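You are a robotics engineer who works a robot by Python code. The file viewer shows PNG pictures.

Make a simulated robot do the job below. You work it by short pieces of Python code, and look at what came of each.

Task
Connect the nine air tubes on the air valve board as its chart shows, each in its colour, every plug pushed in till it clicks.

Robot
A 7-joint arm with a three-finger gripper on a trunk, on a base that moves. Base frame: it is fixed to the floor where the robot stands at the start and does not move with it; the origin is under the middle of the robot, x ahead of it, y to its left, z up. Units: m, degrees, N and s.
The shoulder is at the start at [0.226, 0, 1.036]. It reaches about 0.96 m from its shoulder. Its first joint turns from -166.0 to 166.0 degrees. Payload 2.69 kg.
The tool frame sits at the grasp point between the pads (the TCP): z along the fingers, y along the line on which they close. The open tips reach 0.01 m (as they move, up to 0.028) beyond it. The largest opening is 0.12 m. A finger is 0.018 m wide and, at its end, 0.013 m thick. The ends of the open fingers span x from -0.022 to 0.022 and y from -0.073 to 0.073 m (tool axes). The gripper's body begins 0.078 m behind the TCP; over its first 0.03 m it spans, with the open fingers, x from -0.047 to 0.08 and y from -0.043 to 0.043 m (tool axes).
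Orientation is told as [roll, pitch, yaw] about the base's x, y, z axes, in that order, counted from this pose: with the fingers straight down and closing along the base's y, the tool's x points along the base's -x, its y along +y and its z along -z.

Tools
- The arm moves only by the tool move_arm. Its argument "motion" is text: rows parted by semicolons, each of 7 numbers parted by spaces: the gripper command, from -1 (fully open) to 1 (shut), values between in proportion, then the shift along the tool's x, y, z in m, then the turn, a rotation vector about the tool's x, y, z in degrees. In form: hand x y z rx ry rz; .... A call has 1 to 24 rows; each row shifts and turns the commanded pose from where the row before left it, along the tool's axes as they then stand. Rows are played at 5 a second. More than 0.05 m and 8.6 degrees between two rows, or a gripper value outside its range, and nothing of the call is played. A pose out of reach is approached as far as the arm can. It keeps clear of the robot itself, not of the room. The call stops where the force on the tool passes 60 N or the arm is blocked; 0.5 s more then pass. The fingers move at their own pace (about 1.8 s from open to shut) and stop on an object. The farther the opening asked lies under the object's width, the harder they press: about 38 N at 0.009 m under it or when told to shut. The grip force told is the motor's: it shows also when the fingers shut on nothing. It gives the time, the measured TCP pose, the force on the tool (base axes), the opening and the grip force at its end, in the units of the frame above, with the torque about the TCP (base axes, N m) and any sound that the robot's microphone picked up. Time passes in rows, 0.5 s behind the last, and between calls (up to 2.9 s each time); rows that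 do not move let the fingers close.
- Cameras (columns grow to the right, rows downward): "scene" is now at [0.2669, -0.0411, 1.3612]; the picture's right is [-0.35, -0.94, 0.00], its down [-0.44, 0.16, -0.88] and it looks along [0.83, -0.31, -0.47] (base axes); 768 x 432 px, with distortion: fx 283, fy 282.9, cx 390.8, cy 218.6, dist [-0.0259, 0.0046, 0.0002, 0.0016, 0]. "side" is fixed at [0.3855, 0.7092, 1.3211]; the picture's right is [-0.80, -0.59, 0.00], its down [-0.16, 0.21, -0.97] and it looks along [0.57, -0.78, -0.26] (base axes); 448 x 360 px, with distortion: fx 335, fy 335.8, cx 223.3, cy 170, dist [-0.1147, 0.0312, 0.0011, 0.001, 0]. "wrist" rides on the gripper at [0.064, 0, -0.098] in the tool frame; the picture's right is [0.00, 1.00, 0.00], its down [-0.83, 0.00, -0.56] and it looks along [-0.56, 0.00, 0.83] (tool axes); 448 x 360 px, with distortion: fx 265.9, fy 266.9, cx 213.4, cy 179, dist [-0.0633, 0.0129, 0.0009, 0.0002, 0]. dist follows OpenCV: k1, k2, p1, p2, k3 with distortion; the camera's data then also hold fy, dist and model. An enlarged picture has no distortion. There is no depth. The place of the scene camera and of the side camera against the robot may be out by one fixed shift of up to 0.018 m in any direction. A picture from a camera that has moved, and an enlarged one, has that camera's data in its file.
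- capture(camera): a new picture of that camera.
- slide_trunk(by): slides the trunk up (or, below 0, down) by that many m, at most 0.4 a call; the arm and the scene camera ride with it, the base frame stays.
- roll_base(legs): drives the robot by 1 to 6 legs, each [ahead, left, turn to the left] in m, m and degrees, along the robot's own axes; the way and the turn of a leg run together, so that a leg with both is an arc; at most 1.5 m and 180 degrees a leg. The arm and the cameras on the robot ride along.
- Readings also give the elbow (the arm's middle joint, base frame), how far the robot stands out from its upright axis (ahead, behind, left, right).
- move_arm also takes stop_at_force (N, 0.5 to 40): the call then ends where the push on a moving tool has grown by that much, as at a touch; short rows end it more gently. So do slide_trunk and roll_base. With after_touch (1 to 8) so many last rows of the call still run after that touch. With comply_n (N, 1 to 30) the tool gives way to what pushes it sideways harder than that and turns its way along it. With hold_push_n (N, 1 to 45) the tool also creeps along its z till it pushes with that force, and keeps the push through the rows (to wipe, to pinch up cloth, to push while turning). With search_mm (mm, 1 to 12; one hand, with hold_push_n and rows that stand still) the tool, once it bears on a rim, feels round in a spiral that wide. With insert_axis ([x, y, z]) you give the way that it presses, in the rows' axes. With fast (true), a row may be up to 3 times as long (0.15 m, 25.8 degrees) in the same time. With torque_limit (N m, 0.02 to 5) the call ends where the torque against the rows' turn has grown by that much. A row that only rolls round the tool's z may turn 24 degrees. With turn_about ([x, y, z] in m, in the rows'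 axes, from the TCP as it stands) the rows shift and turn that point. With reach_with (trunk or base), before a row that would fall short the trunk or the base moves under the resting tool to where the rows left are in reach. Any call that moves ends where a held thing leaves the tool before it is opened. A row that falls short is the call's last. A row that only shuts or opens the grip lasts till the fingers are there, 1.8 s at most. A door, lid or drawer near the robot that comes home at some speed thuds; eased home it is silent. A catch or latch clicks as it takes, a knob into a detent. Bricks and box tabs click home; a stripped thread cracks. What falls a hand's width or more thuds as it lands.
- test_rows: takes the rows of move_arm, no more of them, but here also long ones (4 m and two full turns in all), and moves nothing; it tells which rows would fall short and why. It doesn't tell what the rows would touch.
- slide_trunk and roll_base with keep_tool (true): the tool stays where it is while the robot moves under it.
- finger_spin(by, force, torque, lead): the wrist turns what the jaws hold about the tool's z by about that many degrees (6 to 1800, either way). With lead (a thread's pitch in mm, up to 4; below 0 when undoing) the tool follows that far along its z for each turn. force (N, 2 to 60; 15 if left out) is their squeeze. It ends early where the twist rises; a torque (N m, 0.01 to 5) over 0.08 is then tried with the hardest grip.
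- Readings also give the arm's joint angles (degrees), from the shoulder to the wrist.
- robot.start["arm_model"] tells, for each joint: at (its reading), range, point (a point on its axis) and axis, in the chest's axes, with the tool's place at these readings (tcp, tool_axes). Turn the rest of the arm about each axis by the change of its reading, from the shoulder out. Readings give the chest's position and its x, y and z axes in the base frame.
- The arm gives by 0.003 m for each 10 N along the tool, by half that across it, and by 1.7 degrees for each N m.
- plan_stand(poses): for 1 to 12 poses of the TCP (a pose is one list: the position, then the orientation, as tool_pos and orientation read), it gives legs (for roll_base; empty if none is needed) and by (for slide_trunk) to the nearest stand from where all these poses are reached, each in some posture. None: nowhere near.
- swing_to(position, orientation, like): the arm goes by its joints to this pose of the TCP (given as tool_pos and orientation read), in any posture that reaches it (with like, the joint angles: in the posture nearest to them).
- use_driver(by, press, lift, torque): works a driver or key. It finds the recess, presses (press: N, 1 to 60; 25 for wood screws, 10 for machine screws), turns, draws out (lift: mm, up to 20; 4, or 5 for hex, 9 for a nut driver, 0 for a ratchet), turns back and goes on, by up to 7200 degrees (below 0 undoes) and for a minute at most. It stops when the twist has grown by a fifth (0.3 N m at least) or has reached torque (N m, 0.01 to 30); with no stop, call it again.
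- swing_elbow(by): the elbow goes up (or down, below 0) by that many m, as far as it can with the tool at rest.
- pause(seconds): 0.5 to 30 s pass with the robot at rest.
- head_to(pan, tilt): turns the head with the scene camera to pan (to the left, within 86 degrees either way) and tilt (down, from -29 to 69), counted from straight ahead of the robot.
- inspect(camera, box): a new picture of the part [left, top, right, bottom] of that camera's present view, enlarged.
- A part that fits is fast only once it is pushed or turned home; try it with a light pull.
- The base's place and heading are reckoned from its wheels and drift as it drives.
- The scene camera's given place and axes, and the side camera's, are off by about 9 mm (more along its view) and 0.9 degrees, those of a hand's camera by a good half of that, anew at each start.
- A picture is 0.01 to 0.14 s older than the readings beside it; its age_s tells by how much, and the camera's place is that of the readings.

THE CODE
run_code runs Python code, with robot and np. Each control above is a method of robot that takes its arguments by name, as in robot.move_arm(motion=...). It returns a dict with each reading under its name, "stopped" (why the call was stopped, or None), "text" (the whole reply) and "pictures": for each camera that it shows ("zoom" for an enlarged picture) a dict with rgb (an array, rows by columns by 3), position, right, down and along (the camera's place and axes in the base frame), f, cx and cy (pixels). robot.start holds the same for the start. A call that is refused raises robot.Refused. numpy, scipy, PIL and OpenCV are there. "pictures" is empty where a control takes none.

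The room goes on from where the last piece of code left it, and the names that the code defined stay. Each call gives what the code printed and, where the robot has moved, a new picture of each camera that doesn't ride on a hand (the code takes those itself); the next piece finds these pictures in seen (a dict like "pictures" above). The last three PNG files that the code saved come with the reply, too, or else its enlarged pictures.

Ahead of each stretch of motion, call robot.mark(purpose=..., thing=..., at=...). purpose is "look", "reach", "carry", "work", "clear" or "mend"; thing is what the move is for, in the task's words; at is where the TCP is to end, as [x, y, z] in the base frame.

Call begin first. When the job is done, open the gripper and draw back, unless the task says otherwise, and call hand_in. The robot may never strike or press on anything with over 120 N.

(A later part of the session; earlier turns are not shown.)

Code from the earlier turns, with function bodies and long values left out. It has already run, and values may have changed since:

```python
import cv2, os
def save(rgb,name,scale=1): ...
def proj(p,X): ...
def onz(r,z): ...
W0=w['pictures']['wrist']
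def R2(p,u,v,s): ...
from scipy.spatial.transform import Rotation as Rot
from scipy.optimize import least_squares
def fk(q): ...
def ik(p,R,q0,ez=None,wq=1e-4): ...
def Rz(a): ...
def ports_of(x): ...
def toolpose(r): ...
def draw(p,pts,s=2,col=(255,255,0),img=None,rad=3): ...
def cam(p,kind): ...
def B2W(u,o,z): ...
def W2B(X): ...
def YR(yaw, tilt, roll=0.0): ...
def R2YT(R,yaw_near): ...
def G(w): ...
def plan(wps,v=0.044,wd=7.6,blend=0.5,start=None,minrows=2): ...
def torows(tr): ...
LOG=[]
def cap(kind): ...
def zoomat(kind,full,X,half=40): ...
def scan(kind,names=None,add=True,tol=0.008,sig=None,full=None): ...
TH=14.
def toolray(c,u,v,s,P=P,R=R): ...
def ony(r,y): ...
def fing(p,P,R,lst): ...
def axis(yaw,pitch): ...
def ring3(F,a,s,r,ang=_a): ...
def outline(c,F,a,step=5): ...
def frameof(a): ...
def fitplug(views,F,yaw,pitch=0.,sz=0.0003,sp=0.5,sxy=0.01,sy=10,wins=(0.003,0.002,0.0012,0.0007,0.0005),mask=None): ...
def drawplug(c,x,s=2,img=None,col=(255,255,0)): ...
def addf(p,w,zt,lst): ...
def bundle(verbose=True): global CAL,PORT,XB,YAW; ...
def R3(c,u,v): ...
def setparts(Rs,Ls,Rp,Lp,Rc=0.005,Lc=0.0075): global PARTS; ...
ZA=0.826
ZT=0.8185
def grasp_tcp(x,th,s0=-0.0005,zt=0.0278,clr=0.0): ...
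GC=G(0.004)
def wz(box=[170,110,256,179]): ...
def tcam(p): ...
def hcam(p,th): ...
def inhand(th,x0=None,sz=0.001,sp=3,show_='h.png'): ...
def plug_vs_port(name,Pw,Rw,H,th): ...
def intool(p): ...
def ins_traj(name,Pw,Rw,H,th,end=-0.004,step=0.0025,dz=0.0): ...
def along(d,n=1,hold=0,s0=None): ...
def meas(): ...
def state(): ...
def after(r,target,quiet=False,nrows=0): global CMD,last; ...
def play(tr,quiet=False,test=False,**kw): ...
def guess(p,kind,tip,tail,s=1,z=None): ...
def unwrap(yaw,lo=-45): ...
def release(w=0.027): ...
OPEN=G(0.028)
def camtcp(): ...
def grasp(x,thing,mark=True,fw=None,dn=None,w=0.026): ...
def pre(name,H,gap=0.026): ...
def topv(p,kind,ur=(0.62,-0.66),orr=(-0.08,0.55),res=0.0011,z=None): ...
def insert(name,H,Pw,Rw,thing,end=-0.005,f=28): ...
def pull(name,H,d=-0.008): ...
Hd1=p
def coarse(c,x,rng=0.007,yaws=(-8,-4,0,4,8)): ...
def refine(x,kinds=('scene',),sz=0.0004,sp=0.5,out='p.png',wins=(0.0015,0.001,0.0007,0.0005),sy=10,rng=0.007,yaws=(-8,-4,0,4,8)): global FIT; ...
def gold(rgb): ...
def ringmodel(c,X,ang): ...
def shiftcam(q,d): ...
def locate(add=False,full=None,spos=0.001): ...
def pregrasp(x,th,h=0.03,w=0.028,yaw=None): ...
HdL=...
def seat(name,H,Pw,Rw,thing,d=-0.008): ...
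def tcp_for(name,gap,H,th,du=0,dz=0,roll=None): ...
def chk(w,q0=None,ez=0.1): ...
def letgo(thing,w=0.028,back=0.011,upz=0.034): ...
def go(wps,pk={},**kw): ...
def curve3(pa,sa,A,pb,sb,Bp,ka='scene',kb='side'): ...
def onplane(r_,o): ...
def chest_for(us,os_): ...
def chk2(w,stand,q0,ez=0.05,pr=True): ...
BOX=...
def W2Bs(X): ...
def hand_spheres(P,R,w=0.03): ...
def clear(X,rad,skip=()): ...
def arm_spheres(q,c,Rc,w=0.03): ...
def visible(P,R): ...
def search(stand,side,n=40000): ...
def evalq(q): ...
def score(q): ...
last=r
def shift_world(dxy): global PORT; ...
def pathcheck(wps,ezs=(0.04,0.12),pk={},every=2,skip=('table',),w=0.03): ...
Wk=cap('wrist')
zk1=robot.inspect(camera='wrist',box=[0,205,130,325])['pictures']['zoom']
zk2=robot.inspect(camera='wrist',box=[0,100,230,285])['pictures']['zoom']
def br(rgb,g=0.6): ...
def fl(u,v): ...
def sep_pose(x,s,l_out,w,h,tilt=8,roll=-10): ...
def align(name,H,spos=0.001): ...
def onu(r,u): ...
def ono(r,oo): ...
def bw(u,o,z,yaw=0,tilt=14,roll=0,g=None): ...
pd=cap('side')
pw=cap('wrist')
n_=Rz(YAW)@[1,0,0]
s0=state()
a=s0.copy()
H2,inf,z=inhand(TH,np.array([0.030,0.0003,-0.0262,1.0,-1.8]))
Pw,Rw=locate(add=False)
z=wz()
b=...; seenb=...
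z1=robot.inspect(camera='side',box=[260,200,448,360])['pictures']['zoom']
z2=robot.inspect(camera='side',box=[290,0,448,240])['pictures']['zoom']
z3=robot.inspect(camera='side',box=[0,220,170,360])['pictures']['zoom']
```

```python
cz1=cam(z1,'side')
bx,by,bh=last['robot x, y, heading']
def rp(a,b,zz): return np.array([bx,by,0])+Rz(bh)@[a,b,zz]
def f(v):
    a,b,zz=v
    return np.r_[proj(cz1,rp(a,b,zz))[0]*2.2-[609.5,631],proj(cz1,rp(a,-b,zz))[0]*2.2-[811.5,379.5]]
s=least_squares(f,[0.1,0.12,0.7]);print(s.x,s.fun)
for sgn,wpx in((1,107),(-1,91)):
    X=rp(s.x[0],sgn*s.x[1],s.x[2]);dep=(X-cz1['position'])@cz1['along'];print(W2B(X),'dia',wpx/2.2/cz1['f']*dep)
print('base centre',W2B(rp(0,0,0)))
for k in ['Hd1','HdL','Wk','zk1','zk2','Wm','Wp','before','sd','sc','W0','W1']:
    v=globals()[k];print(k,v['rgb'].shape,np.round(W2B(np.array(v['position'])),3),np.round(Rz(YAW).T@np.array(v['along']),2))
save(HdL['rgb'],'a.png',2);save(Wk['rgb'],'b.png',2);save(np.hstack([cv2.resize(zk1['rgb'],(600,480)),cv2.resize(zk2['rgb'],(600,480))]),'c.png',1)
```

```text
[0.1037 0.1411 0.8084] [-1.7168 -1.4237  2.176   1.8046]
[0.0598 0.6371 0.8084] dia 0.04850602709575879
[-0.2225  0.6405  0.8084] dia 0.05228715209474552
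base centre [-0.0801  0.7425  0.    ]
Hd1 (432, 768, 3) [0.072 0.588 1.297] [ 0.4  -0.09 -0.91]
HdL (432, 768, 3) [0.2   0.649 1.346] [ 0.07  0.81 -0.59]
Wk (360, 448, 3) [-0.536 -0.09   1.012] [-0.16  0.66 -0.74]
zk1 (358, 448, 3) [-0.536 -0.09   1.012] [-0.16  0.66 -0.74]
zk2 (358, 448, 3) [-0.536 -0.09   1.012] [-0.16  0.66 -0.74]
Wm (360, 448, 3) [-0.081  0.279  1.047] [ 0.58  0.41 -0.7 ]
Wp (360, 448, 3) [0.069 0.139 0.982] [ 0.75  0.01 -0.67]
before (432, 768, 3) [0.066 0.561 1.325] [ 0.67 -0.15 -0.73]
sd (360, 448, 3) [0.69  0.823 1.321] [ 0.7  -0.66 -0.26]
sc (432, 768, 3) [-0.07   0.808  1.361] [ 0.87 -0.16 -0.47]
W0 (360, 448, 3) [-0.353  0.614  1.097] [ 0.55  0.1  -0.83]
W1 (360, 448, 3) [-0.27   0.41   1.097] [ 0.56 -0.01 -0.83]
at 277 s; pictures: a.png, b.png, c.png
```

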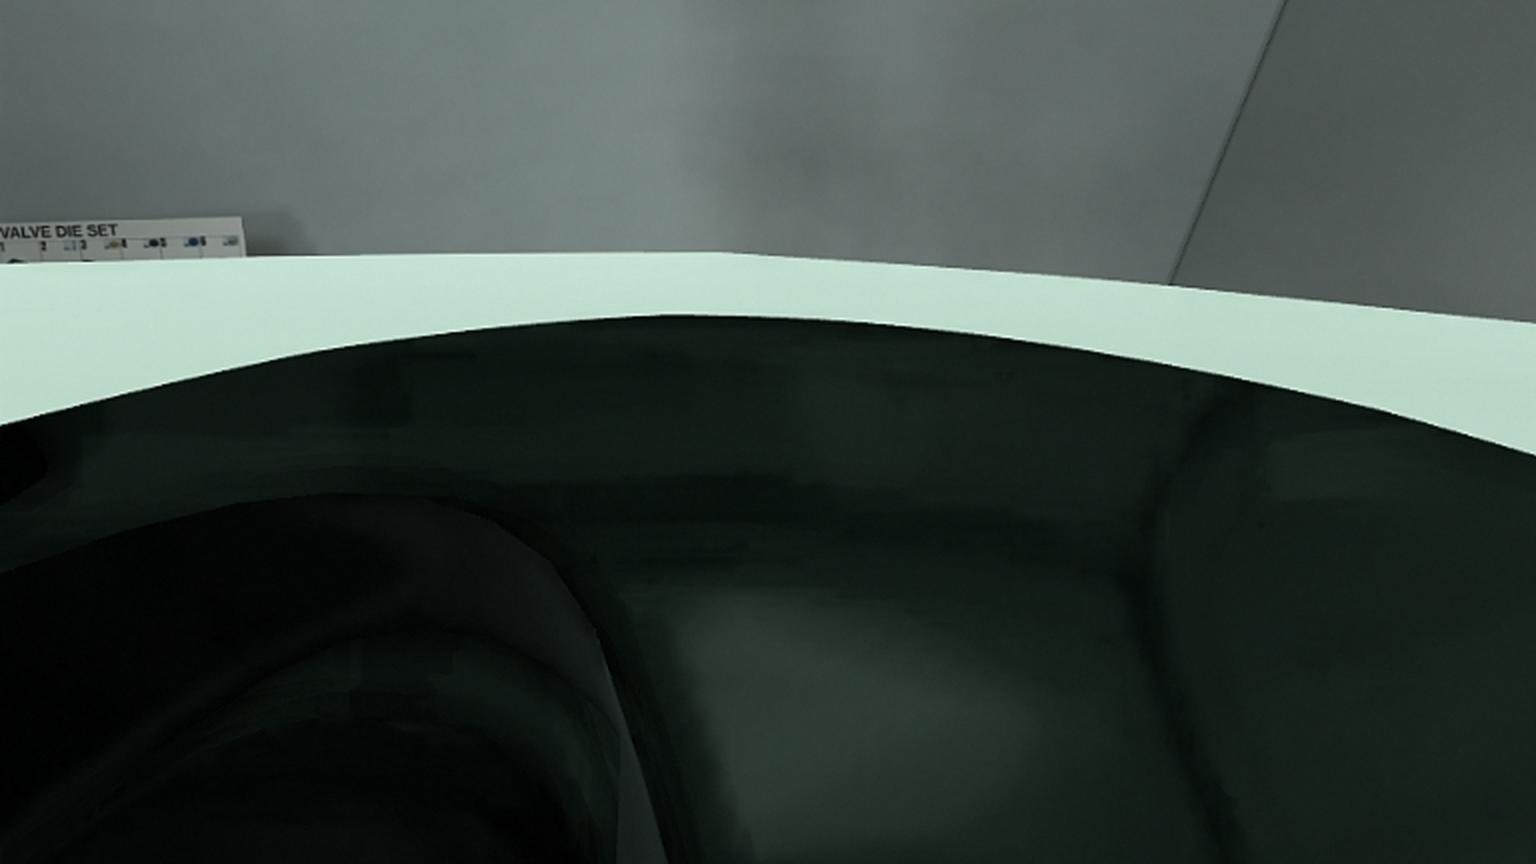

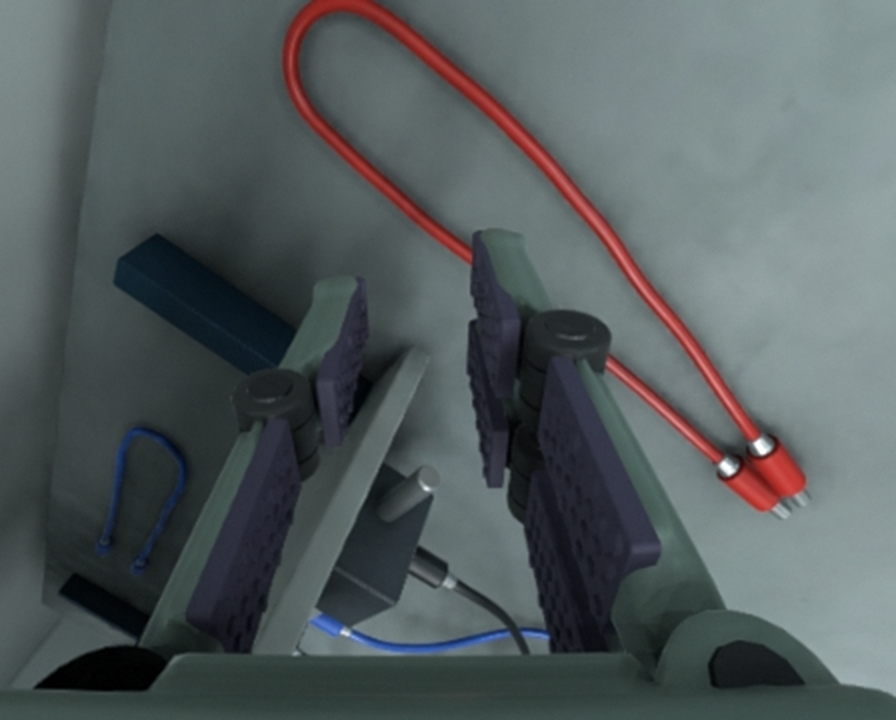

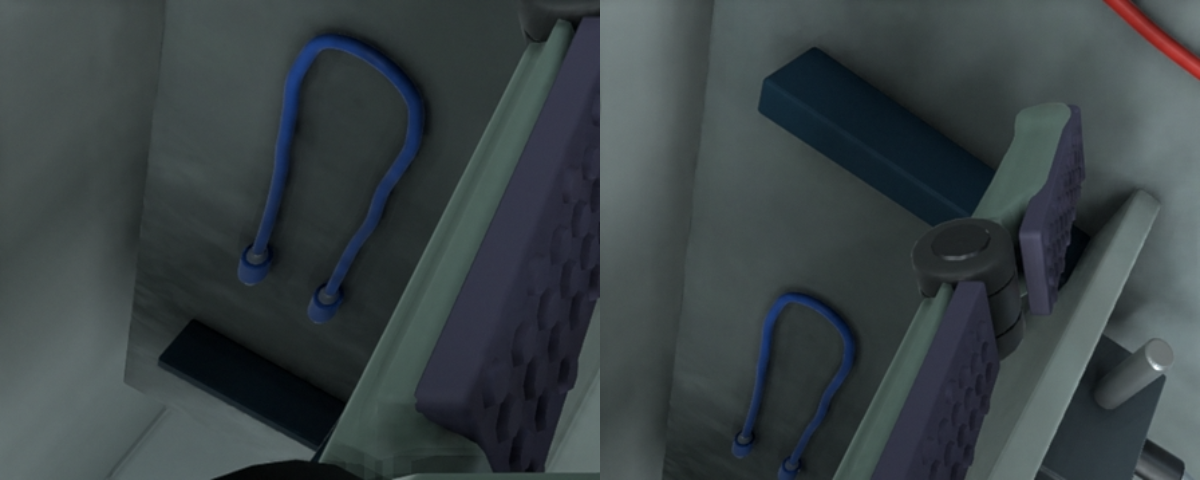

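```python
cw_=cam(pw,'wrist')
print('bench leg foot',np.round(W2B(onz(R2(cw_,733,438,2),0.0)),3))
for px in [(365,520),(355,650),(540,560),(548,650),(850,680)]:
    o_,d_=R2(cw_,*px,2);print(px,[np.round(W2B(onz((o_,d_),zz)),2) for zz in (0,0.2,0.4,0.6)])
# right front leg of the table
ps=cap('scene');cs=cam(ps,'scene')
zl=robot.inspect(camera='scene',box=[460,340,680,432])['pictures']['zoom'];save(zl['rgb'],'a.png',2);print(zl['rgb'].shape)
for px in [(516,225),(548,205),(582,180),(455,780),(490,780),(517,780)]:
    r_=R2(cz1,*px,2.2);print(px,[np.round(onu(r_,uu),3) for uu in (-0.5,-0.53,-0.56)])
print('back corner',np.round(W2B(onz(R2(cam(z3,'side'),73,238,2.2),ZT)),3))
print('foot end top',np.round(onu(R2(cam(z3,'side'),578,65,2.2),0.33),3), 'board corner',np.round(W2B(onz(R2(cam(z3,'side'),612,210,2.2),ZT)),3),np.round(W2B(onz(R2(cam(z3,'side'),619,213,2.2),ZT)),3))
# arm outline
q=np.array(last['joint angles']);c_=np.array(last['chest position']);Rc=np.array(last['chest axes']).T
P,R,pts=fk(q);pts=pts@Rc.T+c_
za=robot.inspect(camera='side',box=[140,40,300,200])['pictures']['zoom'];ca=cam(za,'side')
L=[pts[3]+(pts[5]-pts[3])*t for t in np.linspace(0,1,11)]+[pts[5]+(Rc@P+c_-pts[5])*t for t in np.linspace(0,1,6)]
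save(draw(ca,L,s=2.5),'b.png');print('px per m at wrist',ca['f']*2.5/((pts[5]-ca['position'])@ca['along']),'elbow',ca['f']*2.5/((pts[3]-ca['position'])@ca['along']))
```

```text
bench leg foot [0.714 1.944 0.   ]
(365, 520) [array([1.94, 1.3 , 0.  ]), array([1.58, 1.09, 0.2 ]), array([1.22, 0.87, 0.4 ]), array([0.85, 0.65, 0.6 ])]
(355, 650) [array([3.69, 2.35, 0.  ]), array([2.96, 1.91, 0.2 ]), array([2.24, 1.48, 0.4 ]), array([1.51, 1.05, 0.6 ])]
(540, 560) [array([1.8 , 2.18, 0.  ]), array([1.46, 1.78, 0.2 ]), array([1.13, 1.38, 0.4 ]), array([0.8 , 0.98, 0.6 ])]
(548, 650) [array([2.88, 3.43, 0.  ]), array([2.33, 2.77, 0.2 ]), array([1.77, 2.11, 0.4 ]), array([1.21, 1.46, 0.6 ])]
(850, 680) [array([2.1 , 6.75, 0.  ]), array([1.7, 5.4, 0.2]), array([1.31, 4.06, 0.4 ]), array([0.91, 2.71, 0.6 ])]
(435, 768, 3)
(516, 225) [array([-0.5  ,  0.354,  0.693]), array([-0.53 ,  0.342,  0.677]), array([-0.56 ,  0.33 ,  0.662])]
(548, 205) [array([-0.5  ,  0.378,  0.721]), array([-0.53 ,  0.366,  0.706]), array([-0.56 ,  0.355,  0.691])]
(582, 180) [array([-0.5  ,  0.402,  0.753]), array([-0.53 ,  0.391,  0.738]), array([-0.56 ,  0.381,  0.724])]
(455, 780) [array([-0.5  ,  0.358,  0.115]), array([-0.53 ,  0.346,  0.084]), array([-0.56 ,  0.334,  0.054])]
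(490, 780) [array([-0.5  ,  0.389,  0.138]), array([-0.53 ,  0.378,  0.109]), array([-0.56 ,  0.367,  0.079])]
(517, 780) [array([-0.5  ,  0.413,  0.156]), array([-0.53 ,  0.402,  0.127]), array([-0.56 ,  0.392,  0.098])]
back corner [ 0.599 -0.232  0.818]
foot end top [ 0.33  -0.192  0.848] board corner [ 0.37  -0.055  0.818] [ 0.368 -0.049  0.818]
px per m at wrist 2162.751118422972 elbow 2876.8050516932553
at 277 s; pictures: a.png, b.png
```

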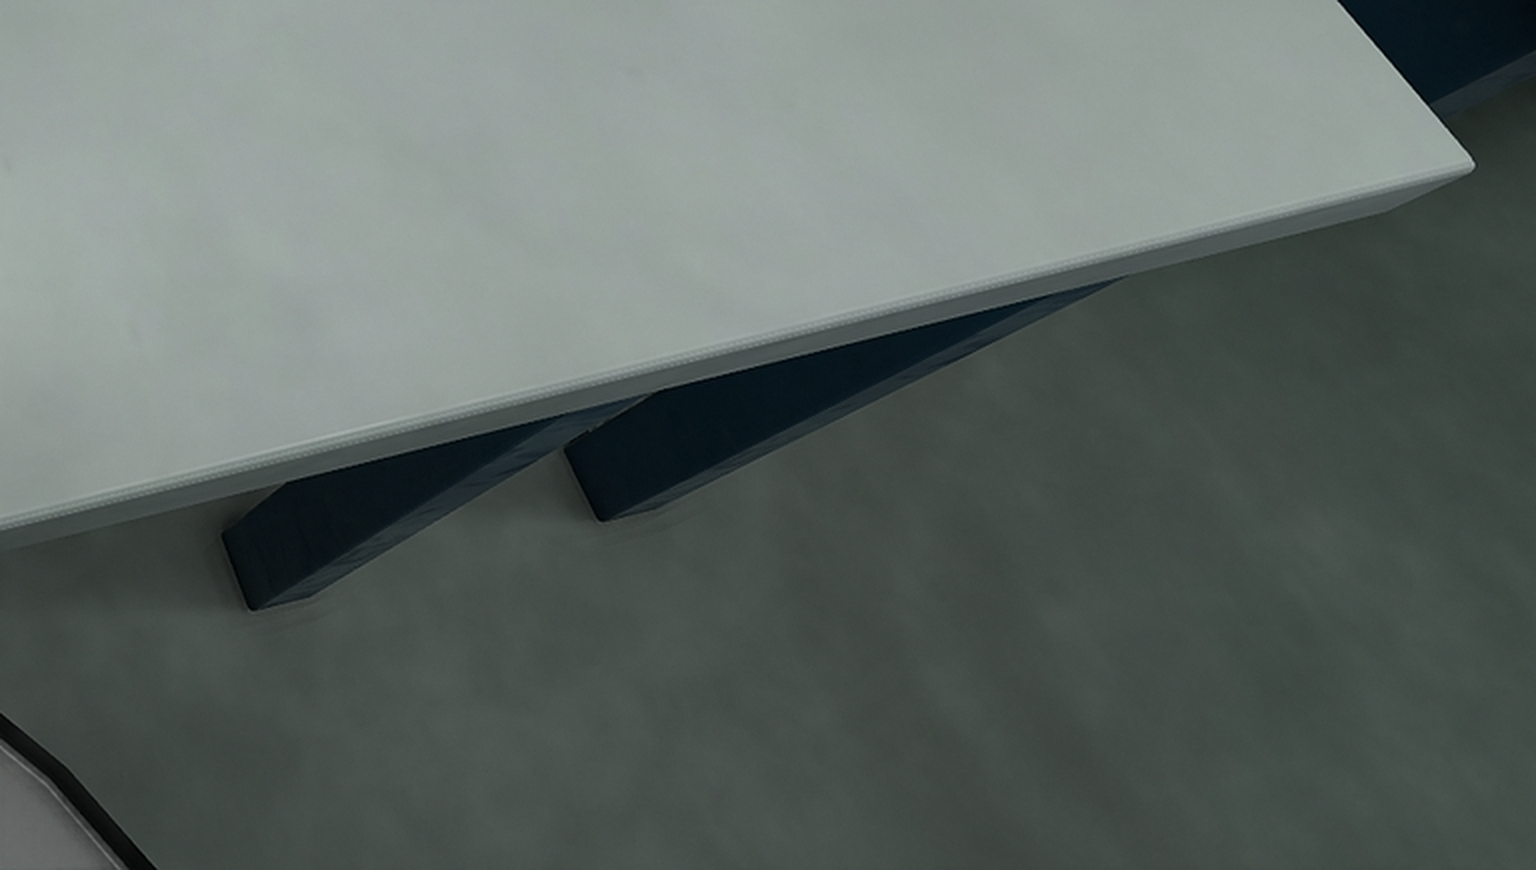

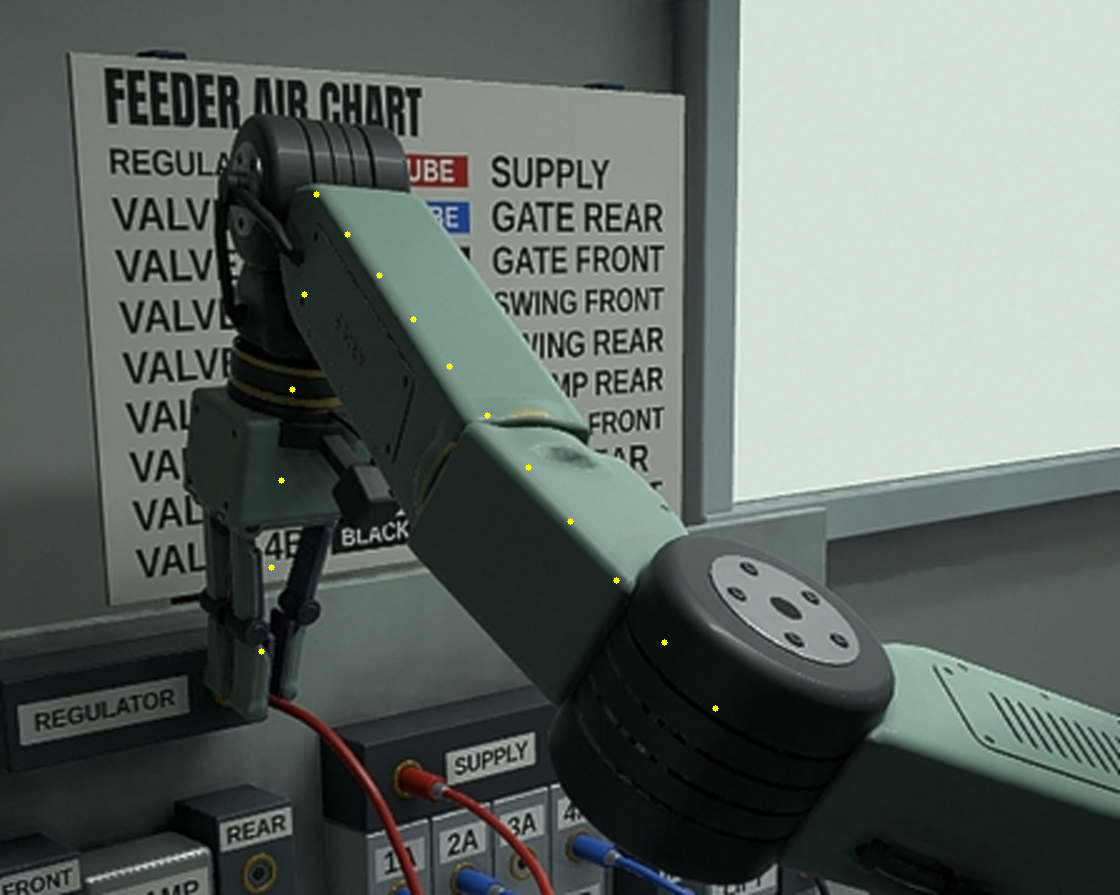

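```python
czl=cam(zl,'scene')
for px in [(222,537),(252,609),(312,596),(566,450),(602,520),(655,509)]: print(px,np.round(W2B(onz(R2(czl,*px,2),0.0)),3))
print('table corner',np.round(W2B(onz(R2(czl,1473,163,2),ZT)),3))
ckk=cam(zk1,'wrist');sx=600/448
for nm,px in [('far tail',(256,258)),('far front',(250,275)),('near tail',(327,294)),('near front',(320,313)),('U',(340,40))]:
    print(nm,np.round(W2B(onz(R2(ckk,*px,sx),ZA)),3))
for nm,px,zz in [('back edge',(163,10),ZT),('back edge',(125,380),ZT),('foot top near end',(192,320),ZT+0.03),('foot top far end',(160,360),ZT+0.03),('foot base near end',(192,320),ZT)]:
    print(nm,np.round(W2B(onz(R2(ckk,*px,sx),zz)),3))
# wall: from the window frame / sill in the scene picture and the shadow line
print(BOX['wall'])
zw1=robot.inspect(camera='side',box=[0,200,130,290])['pictures']['zoom'];save(np.clip(zw1['rgb']*2.2,0,255),'a.png',2.4)
save(np.clip(Wk['rgb'][150:360,0:200]*1.6,0,255),'b.png',4)
```

```text
(222, 537) [-0.531  0.342  0.   ]
(252, 609) [-0.533  0.378  0.   ]
(312, 596) [-0.569  0.379  0.   ]
(566, 450) [-0.752  0.341  0.   ]
(602, 520) [-0.753  0.378  0.   ]
(655, 509) [-0.787  0.379  0.   ]
table corner [-0.598  0.418  0.818]
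far tail [ 0.106 -0.165  0.826]
far front [ 0.137 -0.165  0.826]
near tail [ 0.099 -0.123  0.826]
near front [ 0.134 -0.121  0.826]
U [-0.159 -0.163  0.826]
back edge [-0.084 -0.238  0.818]
back edge [ 0.571 -0.236  0.818]
foot top near end [ 0.179 -0.178  0.848]
foot top far end [ 0.3   -0.192  0.848]
foot base near end [ 0.309 -0.194  0.818]
([-2, -0.5, 0], [2, -0.25, 3])
at 277 s; pictures: a.png, b.png
```

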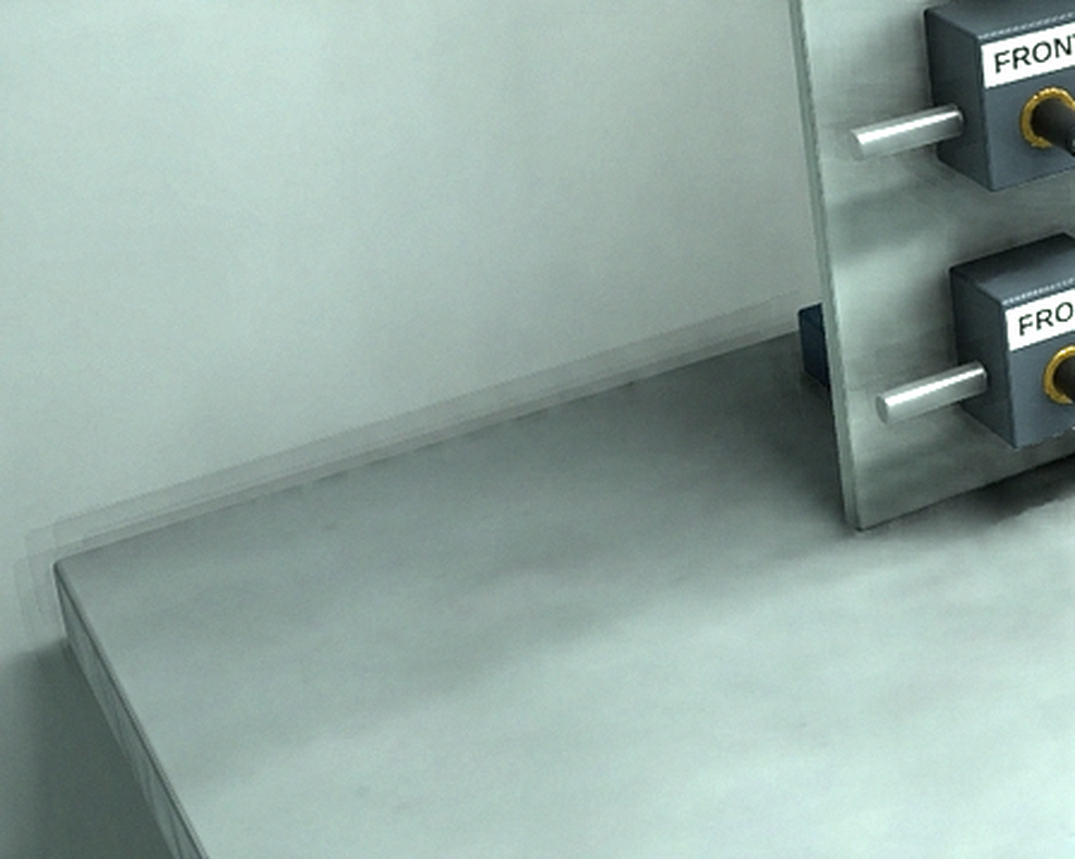

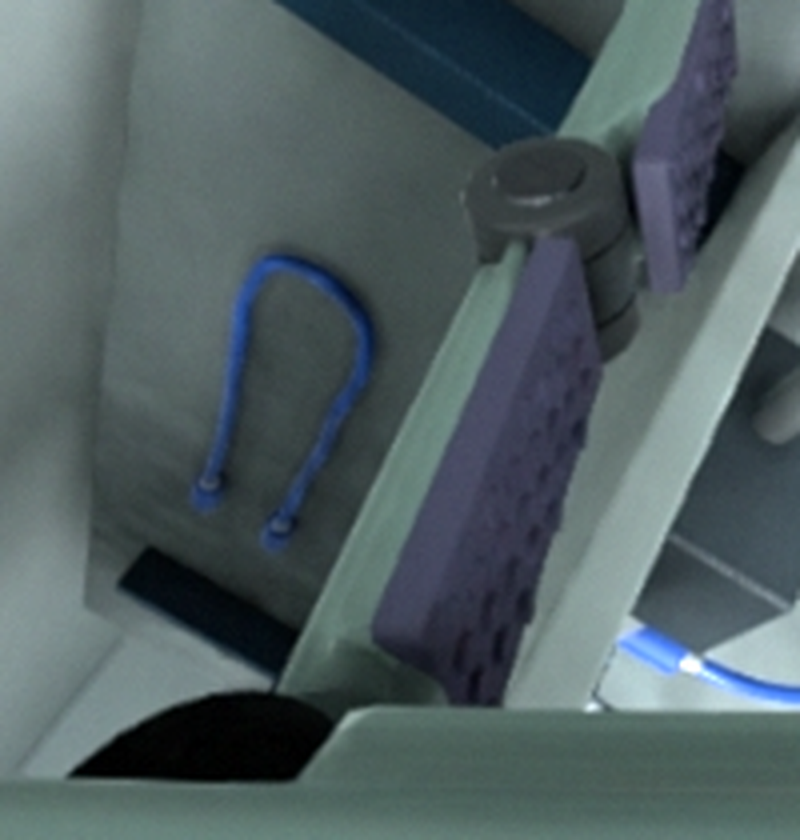

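```python
im=Hd1['rgb'].astype(float)
ch=cam(Hd1,'scene')
b0=np.array([0.29,0.12,0])
ring=[b0+[0.306*np.cos(a),0.306*np.sin(a),0.25] for a in np.linspace(-1.6,1.2,30)]
h2=dict(ch);h2['rgb']=np.clip(im*1.5,0,255).astype(np.uint8)
save(draw(h2,ring,s=2),'a.png')
save(W0['rgb'],'b.png',2)
print({k:(v if k not in('pictures','text','arm_model') else '') for k,v in robot.start.items()})
```

```text
{'stopped': None, 'text': '', 't': 0.0, 'tool_pos': [0.4728, -0.3527, 1.0011], 'orientation': [0.0, 0.0, -0.1], 'contact_force': [-0.9, 0.8, -0.6], 'ft_torque': [-0.03, 0.01, 0.01], 'width': 0.1201, 'gripper_force': 0.1, 'joint angles': [-3.7, 108.6, 72.2, 109.2, 66.3, 99.7, 69.5], 'elbow': [0.5661, -0.0125, 1.1606], 'trunk travel left (down, up)': [-0.613, 0.0], 'robot x, y, heading': [0.0011, -0.0027, 0.1], 'stands out': [0.637, 0.306, 0.306, 0.435], 'chest position': [0.1258, 0.0011, 1.0374], 'chest axes': [[1.0, 0.0, 0.0], [0.0, 1.0, 0.0], [0.0, 0.0, 1.0]], 'head pan, tilt': [-20.3, 28.1], 'pictures': '', 'arm_model': ''}
at 277 s; pictures: a.png, b.png
```

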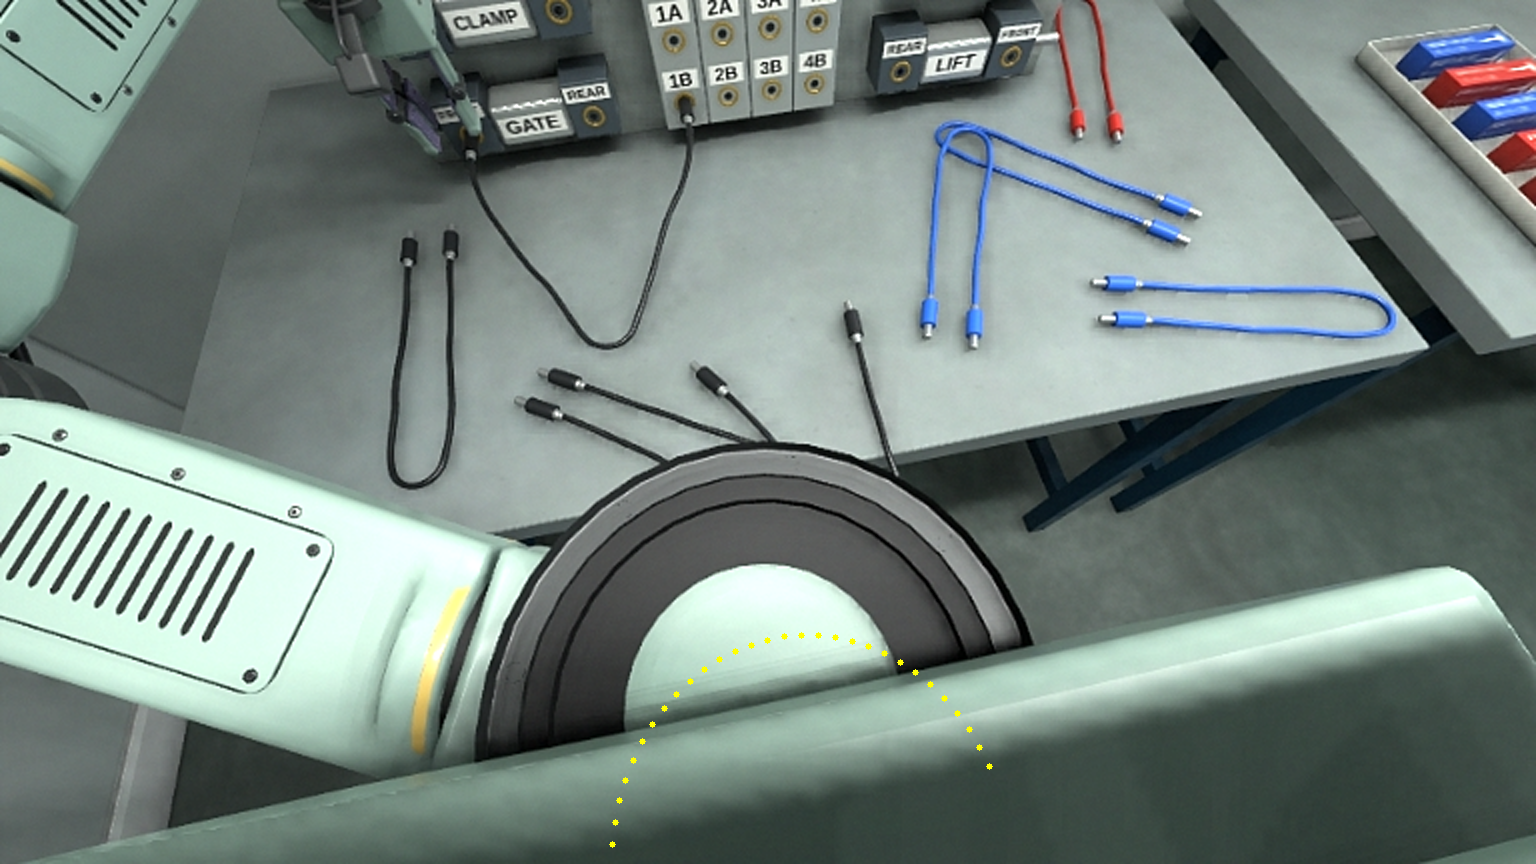

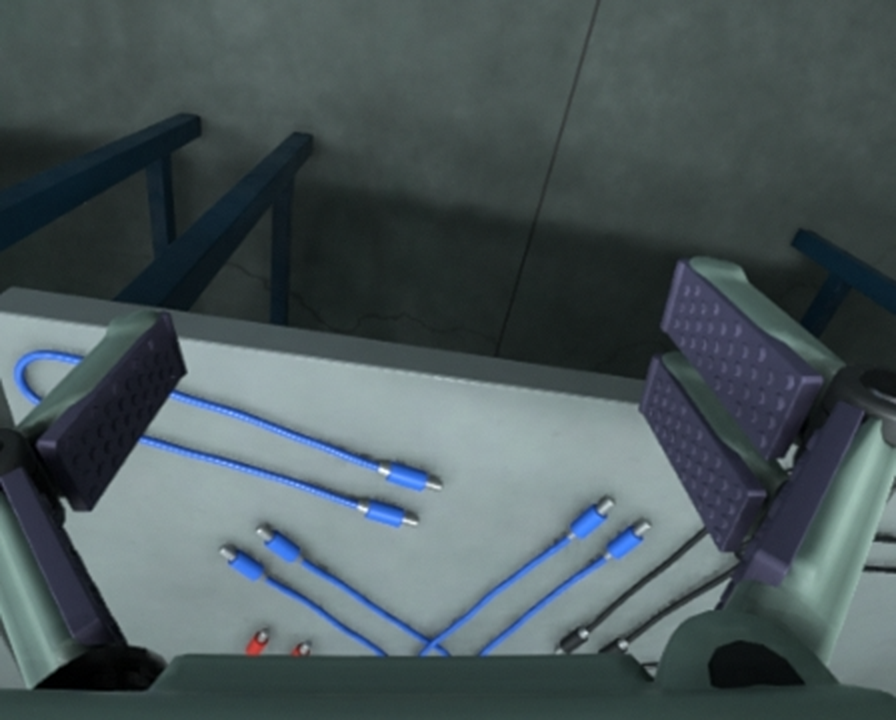

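```python
BOX['wall']=([-2,-0.5,0],[2,-0.238,3]);BOX['footL']=([0.298,-0.197,0.8],[0.332,-0.05,0.8495]);BOX['posts']=([-0.2,-0.085,0.81],[0.2,-0.05,1.42])
BOX['board']=([-0.371,-0.057,0.81],[0.371,-0.046,1.129])
def arm_spheres(q,c,Rc,w=0.03):
    P,R,pts=fk(q);pts=pts@Rc.T+c;X,rad=hand_spheres(Rc@P+c,Rc@R,w);rad=rad.copy();rad[-1]=0.052;rad[-4:-1]=0.04
    ts=np.linspace(0.12,0.92,21)
    A=[pts[3]+(pts[5]-pts[3])*t for t in ts]+[pts[1]+(pts[3]-pts[1])*t for t in(0.5,0.75)]+[pts[3]]
    return np.vstack([X,A]),np.concatenate([rad,np.interp(ts,[0.1,0.5,0.9],[0.052,0.042,0.037]),[0.055,0.055,0.075]])
def stand_pose(uc,oc,th):
    h=YAW+th;Bc=B2W(uc,oc,0.);return np.array([Bc[0],Bc[1],1.0371])+Rz(h)@[0.126,0,0],Rz(h)
def allclear(q,c,Rc,w=0.03,keys=('board','wall','footL','posts','cylL','reg','chart')):
    X,rad=arm_spheres(q,c,Rc,w);Bq=W2Bs(X);out={}
    for k in keys:
        lo,hi=BOX[k];d=np.linalg.norm(np.maximum(np.maximum(np.array(lo)-Bq,Bq-np.array(hi)),0),axis=1)-rad;out[k]=(round(float(d.min()),3),int(d.argmin()))
    return out
def fetch_pose(pu,po,al=32,dyaw=0,roll=15,h=0.002,g=None,pz=None):
    """single finger's lower tip corner beside the plug axis at (pu,po), h above it"""
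    R=YR(YAW-90+dyaw,90-al,roll);Mr=Rz(YAW-90+dyaw)@Rot.from_euler('x',roll,degrees=True).as_matrix()
    p=B2W(pu,po,ZA if pz is None else pz)+Mr@[0,0,h]-R@[-0.009,0,0.0278]
    return np.array([*p,YAW-90+dyaw+360,90-al,roll,OPEN if g is None else g])
qs=np.array([-10,80,85,70,130,50,-95.])
for st in [(0.319,0.636,30),(0.305,0.622,20),(0.33,0.645,40)]:
    c,Rc=stand_pose(*st);print(st,'shoulder',np.round(W2B(c+Rc@[0.1,0,0]),3))
    for al,dy in [(32,-10),(32,-14),(28,-10),(25,-9)]:
        w=fetch_pose(0.122,-0.165,al,dy)
        for ez in (-0.03,0.08):
            q,ep,er,pts=ik(Rc.T@(w[:3]-c),Rc.T@YR(*w[3:6]),qs,ez=ez)
            print('  ',al,dy,ez,np.round(q),round(ep,4),'elb',np.round(W2B(Rc@pts[3]+c),2),'wr',np.round(W2B(Rc@pts[5]+c),3),allclear(q,c,Rc,keys=('board','wall','footL','posts')))
```

```text
(0.319, 0.636, 30) shoulder [0.432 0.44  1.037]
   32 -10 -0.03 [  1.  85.  96.  73.  38.  49. -91.] 0.0 elb [0.58 0.11 1.  ] wr [ 0.353 -0.17   0.955] {'board': (0.017, 42), 'wall': (0.016, 26), 'footL': (-0.002, 22), 'posts': (0.032, 12)}
   32 -10 0.08 [  8. 104. 125.  73.  -9.  44. -64.] 0.0 elb [0.54 0.1  1.11] wr [ 0.353 -0.17   0.955] {'board': (0.009, 41), 'wall': (0.016, 26), 'footL': (-0.002, 22), 'posts': (0.032, 12)}
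   32 -14 -0.03 [  3.  85.  96.  68.  35.  55. -86.] 0.0 elb [0.56 0.1  1.  ] wr [ 0.352 -0.187  0.955] {'board': (0.02, 41), 'wall': (-0.001, 26), 'footL': (0.0, 22), 'posts': (0.037, 12)}
   32 -14 0.08 [ 11. 104. 128.  68. -12.  51. -61.] 0.0 elb [0.52 0.1  1.1 ] wr [ 0.352 -0.187  0.955] {'board': (0.01, 40), 'wall': (-0.001, 26), 'footL': (0.0, 22), 'posts': (0.037, 12)}
   28 -10 -0.03 [  1.  85.  99.  71.  29.  50. -84.] 0.0 elb [0.57 0.11 1.  ] wr [ 0.36  -0.176  0.94 ] {'board': (0.024, 42), 'wall': (0.01, 26), 'footL': (-0.002, 22), 'posts': (0.034, 12)}
   28 -10 0.08 [ 10. 104. 129.  71. -19.  48. -56.] 0.0 elb [0.53 0.1  1.1 ] wr [ 0.36  -0.176  0.94 ] {'board': (0.014, 41), 'wall': (0.01, 26), 'footL': (-0.002, 22), 'posts': (0.034, 12)}
   25 -9 -0.03 [  1.  85. 101.  70.  23.  49. -79.] 0.0 elb [0.57 0.11 1.  ] wr [ 0.366 -0.176  0.928] {'board': (0.027, 42), 'wall': (0.01, 26), 'footL': (-0.001, 22), 'posts': (0.034, 12)}
   25 -9 0.08 [ 11. 104. 132.  70. -26.  50. -51.] 0.0 elb [0.53 0.1  1.1 ] wr [ 0.366 -0.176  0.928] {'board': (0.016, 40), 'wall': (0.01, 26), 'footL': (-0.001, 22), 'posts': (0.034, 12)}
(0.305, 0.622, 20) shoulder [0.382 0.41  1.037]
   32 -10 -0.03 [-19.  85.  97.  83.  39.  49. -91.] 0.0 elb [0.58 0.11 1.  ] wr [ 0.353 -0.17   0.955] {'board': (0.018, 42), 'wall': (0.016, 26), 'footL': (-0.002, 22), 'posts': (0.032, 12)}
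   32 -10 0.08 [-12. 104. 120.  83.  -3.  43. -65.] 0.0 elb [0.55 0.09 1.11] wr [ 0.353 -0.17   0.955] {'board': (0.012, 41), 'wall': (0.016, 26), 'footL': (-0.002, 22), 'posts': (0.032, 12)}
   32 -14 -0.03 [-16.  85.  96.  78.  36.  54. -87.] 0.0 elb [0.57 0.1  1.  ] wr [ 0.352 -0.187  0.955] {'board': (0.022, 41), 'wall': (-0.001, 26), 'footL': (0.0, 22), 'posts': (0.037, 12)}
   32 -14 0.08 [-10. 104. 122.  78.  -4.  48. -62.] 0.0 elb [0.53 0.09 1.11] wr [ 0.352 -0.187  0.955] {'board': (0.015, 40), 'wall': (-0.001, 26), 'footL': (0.0, 22), 'posts': (0.037, 12)}
   28 -10 -0.03 [-18.  85.  99.  81.  30.  49. -84.] 0.0 elb [0.58 0.11 1.  ] wr [ 0.36  -0.176  0.94 ] {'board': (0.025, 42), 'wall': (0.01, 26), 'footL': (-0.002, 22), 'posts': (0.034, 12)}
   28 -10 0.08 [-11. 104. 124.  81. -12.  46. -57.] 0.0 elb [0.54 0.09 1.11] wr [ 0.36  -0.176  0.94 ] {'board': (0.018, 41), 'wall': (0.01, 26), 'footL': (-0.002, 22), 'posts': (0.034, 12)}
   25 -9 -0.03 [-18.  85. 101.  80.  25.  49. -79.] 0.0 elb [0.58 0.11 1.  ] wr [ 0.366 -0.176  0.928] {'board': (0.028, 42), 'wall': (0.01, 26), 'footL': (-0.001, 22), 'posts': (0.034, 12)}
   25 -9 0.08 [-10. 104. 127.  80. -19.  48. -51.] 0.0 elb [0.54 0.09 1.11] wr [ 0.366 -0.176  0.928] {'board': (0.02, 41), 'wall': (0.01, 26), 'footL': (-0.001, 22), 'posts': (0.034, 12)}
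(0.33, 0.645, 40) shoulder [0.475 0.472 1.037]
   32 -10 -0.03 [ 21.  85.  95.  60.  36.  52. -89.] 0.0 elb [0.56 0.12 1.  ] wr [ 0.353 -0.17   0.955] {'board': (0.011, 42), 'wall': (0.016, 26), 'footL': (-0.002, 22), 'posts': (0.032, 12)}
   32 -10 0.08 [ 29. 104. 133.  60. -19.  49. -62.] 0.0 elb [0.52 0.12 1.1 ] wr [ 0.353 -0.17   0.955] {'board': (0.0, 41), 'wall': (0.016, 26), 'footL': (-0.002, 22), 'posts': (0.032, 12)}
   32 -14 -0.03 [ 24.  85.  95.  53.  33.  58. -84.] 0.0 elb [0.54 0.12 1.  ] wr [ 0.352 -0.187  0.955] {'board': (0.012, 40), 'wall': (-0.001, 26), 'footL': (0.0, 22), 'posts': (0.037, 12)}
   32 -14 0.08 [ 34. 104. 139.  53. -24.  57. -59.] 0.0 elb [0.49 0.12 1.1 ] wr [ 0.352 -0.187  0.955] {'board': (-0.003, 39), 'wall': (-0.0, 26), 'footL': (0.0, 22), 'posts': (0.037, 12)}
   28 -10 -0.03 [ 21.  85.  98.  57.  26.  53. -82.] 0.0 elb [0.56 0.12 1.  ] wr [ 0.36  -0.176  0.94 ] {'board': (0.018, 41), 'wall': (0.01, 26), 'footL': (-0.002, 22), 'posts': (0.034, 12)}
   28 -10 0.08 [ 32. 104. 140.  57. -30.  54. -55.] 0.0 elb [0.5  0.12 1.1 ] wr [ 0.36  -0.176  0.94 ] {'board': (0.003, 40), 'wall': (0.01, 26), 'footL': (-0.002, 22), 'posts': (0.034, 12)}
   25 -9 -0.03 [ 21.  85. 101.  57.  20.  52. -77.] 0.0 elb [0.56 0.12 1.  ] wr [ 0.366 -0.176  0.928] {'board': (0.021, 42), 'wall': (0.01, 26), 'footL': (-0.001, 22), 'posts': (0.034, 12)}
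   25 -9 0.08 [ 33. 104. 143.  57. -38.  56. -51.] 0.0 elb [0.5  0.12 1.09] wr [ 0.366 -0.176  0.928] {'board': (0.005, 40), 'wall': (0.01, 26), 'footL': (-0.001, 22), 'posts': (0.034, 12)}
at 277 s; pictures: none, as the robot has not moved
```

```python
def fetch_pose(pu,po,al=32,dyaw=0,roll=15,h=0.002,g=None,pz=None):
    """single finger's lower tip corner beside the plug axis at (pu,po), h above it; camera on top"""
    y=YAW+90+dyaw;R=YR(y,al-90,roll);Mr=Rz(y)@Rot.from_euler('x',roll,degrees=True).as_matrix()
    p=B2W(pu,po,ZA if pz is None else pz)+Mr@[0,0,h]-R@[-0.009,0,0.0278]
    return np.array([*p,y,al-90,roll,OPEN if g is None else g])
qs=np.array([-10,85,95,75,35,50,90.])
for st in [(0.319,0.636,30),(0.312,0.63,25)]:
    c,Rc=stand_pose(*st);print(st,'shoulder',np.round(W2B(c+Rc@[0.1,0,0]),3))
    for al,dy,ro in [(32,7,15),(30,7,15),(30,5,12),(28,6,12),(30,0,0)]:
        w=fetch_pose(0.124,-0.165,al,dy,ro)
        for ez in (-0.08,-0.03,0.08):
            q,ep,er,pts=ik(Rc.T@(w[:3]-c),Rc.T@YR(*w[3:6]),qs,ez=ez)
            print('  ',al,dy,ro,ez,np.round(q),round(ep,4),'elb',np.round(W2B(Rc@pts[3]+c),2),'wr',np.round(W2B(Rc@pts[5]+c),3),allclear(q,c,Rc,keys=('board','wall','footL','posts')))
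```

```text
(0.319, 0.636, 30) shoulder [0.432 0.44  1.037]
   32 7 15 -0.08 [ 3. 77. 82. 71. 55. 58. 46.] 0.0 elb [0.56 0.11 0.96] wr [ 0.346 -0.177  0.97 ] {'board': (0.012, 41), 'wall': (0.009, 26), 'footL': (0.034, 21), 'posts': (0.034, 13)}
   32 7 15 -0.03 [ 2. 86. 95. 71. 38. 52. 54.] 0.0 elb [0.57 0.11 1.01] wr [ 0.346 -0.177  0.97 ] {'board': (0.014, 41), 'wall': (0.009, 26), 'footL': (0.034, 21), 'posts': (0.034, 13)}
   32 7 15 0.08 [  9. 105. 125.  71. -10.  47.  80.] 0.0 elb [0.53 0.1  1.11] wr [ 0.346 -0.177  0.97 ] {'board': (0.005, 40), 'wall': (0.009, 26), 'footL': (0.034, 21), 'posts': (0.034, 13)}
   30 7 15 -0.08 [ 2. 77. 83. 72. 52. 56. 48.] 0.0 elb [0.57 0.11 0.96] wr [ 0.35  -0.174  0.963] {'board': (0.015, 42), 'wall': (0.012, 26), 'footL': (0.031, 21), 'posts': (0.034, 13)}
   30 7 15 -0.03 [ 2. 86. 96. 72. 34. 50. 56.] 0.0 elb [0.57 0.11 1.01] wr [ 0.35  -0.174  0.963] {'board': (0.017, 42), 'wall': (0.012, 26), 'footL': (0.031, 21), 'posts': (0.034, 13)}
   30 7 15 0.08 [  9. 105. 126.  72. -14.  46.  84.] 0.0 elb [0.53 0.1  1.11] wr [ 0.35  -0.174  0.963] {'board': (0.008, 41), 'wall': (0.012, 26), 'footL': (0.031, 21), 'posts': (0.034, 13)}
   30 5 12 -0.08 [ 2. 77. 83. 72. 52. 57. 51.] 0.0 elb [0.57 0.11 0.96] wr [ 0.349 -0.175  0.964] {'board': (0.014, 41), 'wall': (0.011, 26), 'footL': (0.031, 21), 'posts': (0.034, 13)}
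   30 5 12 -0.03 [ 2. 86. 96. 72. 35. 51. 59.] 0.0 elb [0.57 0.11 1.01] wr [ 0.349 -0.175  0.964] {'board': (0.017, 41), 'wall': (0.011, 26), 'footL': (0.031, 21), 'posts': (0.034, 13)}
   30 5 12 0.08 [  9. 105. 126.  72. -13.  46.  87.] 0.0 elb [0.53 0.1  1.11] wr [ 0.349 -0.175  0.964] {'board': (0.007, 41), 'wall': (0.011, 26), 'footL': (0.031, 21), 'posts': (0.034, 13)}
   28 6 12 -0.08 [ 0. 77. 85. 73. 50. 53. 52.] 0.0 elb [0.58 0.12 0.96] wr [ 0.354 -0.169  0.957] {'board': (0.016, 42), 'wall': (0.017, 26), 'footL': (0.028, 21), 'posts': (0.032, 13)}
   28 6 12 -0.03 [ 1. 86. 97. 73. 32. 48. 61.] 0.0 elb [0.58 0.11 1.01] wr [ 0.354 -0.169  0.957] {'board': (0.017, 42), 'wall': (0.017, 26), 'footL': (0.028, 21), 'posts': (0.032, 13)}
   28 6 12 0.08 [  8. 105. 126.  73. -17.  45.  90.] 0.0 elb [0.54 0.1  1.11] wr [ 0.354 -0.169  0.957] {'board': (0.008, 41), 'wall': (0.017, 26), 'footL': (0.028, 21), 'posts': (0.032, 13)}
   30 0 0 -0.08 [ 1. 77. 83. 75. 55. 55. 61.] 0.0 elb [0.57 0.12 0.96] wr [ 0.347 -0.165  0.967] {'board': (0.01, 42), 'wall': (0.021, 26), 'footL': (0.032, 21), 'posts': (0.031, 15)}
   30 0 0 -0.03 [ 0. 86. 95. 75. 38. 48. 69.] 0.0 elb [0.58 0.11 1.01] wr [ 0.347 -0.165  0.967] {'board': (0.012, 42), 'wall': (0.021, 26), 'footL': (0.032, 21), 'posts': (0.031, 15)}
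   30 0 0 0.08 [  7. 105. 123.  75.  -9.  43.  97.] 0.0 elb [0.54 0.1  1.11] wr [ 0.347 -0.165  0.967] {'board': (0.005, 41), 'wall': (0.021, 16), 'footL': (0.032, 21), 'posts': (0.031, 13)}
(0.312, 0.63, 25) shoulder [0.408 0.425 1.037]
   32 7 15 -0.08 [-7. 77. 83. 77. 54. 58. 46.] 0.0 elb [0.57 0.11 0.96] wr [ 0.346 -0.177  0.97 ] {'board': (0.013, 41), 'wall': (0.009, 26), 'footL': (0.034, 21), 'posts': (0.034, 13)}
   32 7 15 -0.03 [-8. 86. 95. 77. 38. 51. 53.] 0.0 elb [0.57 0.1  1.01] wr [ 0.346 -0.177  0.97 ] {'board': (0.016, 41), 'wall': (0.009, 26), 'footL': (0.034, 21), 'posts': (0.034, 13)}
   32 7 15 0.08 [ -1. 105. 122.  77.  -6.  45.  80.] 0.0 elb [0.54 0.1  1.11] wr [ 0.346 -0.177  0.97 ] {'board': (0.008, 40), 'wall': (0.009, 26), 'footL': (0.034, 21), 'posts': (0.034, 13)}
   30 7 15 -0.08 [-8. 77. 85. 77. 51. 56. 48.] 0.0 elb [0.57 0.11 0.96] wr [ 0.35  -0.174  0.963] {'board': (0.016, 42), 'wall': (0.012, 26), 'footL': (0.031, 21), 'posts': (0.034, 13)}
   30 7 15 -0.03 [-8. 86. 96. 77. 35. 49. 56.] 0.0 elb [0.57 0.11 1.01] wr [ 0.35  -0.174  0.963] {'board': (0.018, 42), 'wall': (0.012, 26), 'footL': (0.031, 21), 'posts': (0.034, 13)}
   30 7 15 0.08 [ -1. 105. 123.  77. -10.  45.  83.] 0.0 elb [0.54 0.1  1.11] wr [ 0.35  -0.174  0.963] {'board': (0.01, 41), 'wall': (0.012, 26), 'footL': (0.031, 21), 'posts': (0.034, 13)}
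   30 5 12 -0.08 [-8. 77. 85. 77. 52. 56. 51.] 0.0 elb [0.57 0.11 0.96] wr [ 0.349 -0.175  0.964] {'board': (0.016, 41), 'wall': (0.011, 26), 'footL': (0.031, 21), 'posts': (0.034, 13)}
   30 5 12 -0.03 [-8. 86. 96. 77. 36. 50. 59.] 0.0 elb [0.57 0.11 1.01] wr [ 0.349 -0.175  0.964] {'board': (0.018, 42), 'wall': (0.011, 26), 'footL': (0.031, 21), 'posts': (0.034, 13)}
   30 5 12 0.08 [ -1. 105. 123.  77.  -9.  45.  86.] 0.0 elb [0.54 0.1  1.11] wr [ 0.349 -0.175  0.964] {'board': (0.01, 41), 'wall': (0.011, 26), 'footL': (0.031, 21), 'posts': (0.034, 13)}
   28 6 12 -0.08 [-9. 77. 86. 79. 49. 53. 52.] 0.0 elb [0.58 0.12 0.96] wr [ 0.354 -0.169  0.957] {'board': (0.016, 42), 'wall': (0.017, 26), 'footL': (0.028, 21), 'posts': (0.032, 13)}
   28 6 12 -0.03 [-9. 86. 97. 79. 33. 47. 61.] 0.0 elb [0.58 0.11 1.01] wr [ 0.354 -0.169  0.957] {'board': (0.018, 42), 'wall': (0.017, 26), 'footL': (0.028, 21), 'posts': (0.032, 13)}
   28 6 12 0.08 [ -2. 105. 123.  79. -13.  44.  89.] 0.0 elb [0.54 0.1  1.11] wr [ 0.354 -0.169  0.957] {'board': (0.011, 41), 'wall': (0.017, 26), 'footL': (0.028, 21), 'posts': (0.032, 13)}
   30 0 0 -0.08 [-9. 77. 85. 80. 54. 54. 61.] 0.0 elb [0.58 0.11 0.96] wr [ 0.347 -0.165  0.967] {'board': (0.011, 42), 'wall': (0.021, 26), 'footL': (0.032, 21), 'posts': (0.031, 15)}
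   30 0 0 -0.03 [-9. 86. 95. 80. 39. 48. 69.] 0.0 elb [0.58 0.11 1.01] wr [ 0.347 -0.165  0.967] {'board': (0.013, 42), 'wall': (0.021, 26), 'footL': (0.032, 21), 'posts': (0.031, 15)}
   30 0 0 0.08 [ -3. 105. 121.  80.  -6.  42.  97.] 0.0 elb [0.55 0.1  1.11] wr [ 0.347 -0.165  0.967] {'board': (0.006, 41), 'wall': (0.021, 16), 'footL': (0.032, 21), 'posts': (0.031, 13)}
at 277 s; pictures: none, as the robot has not moved
```

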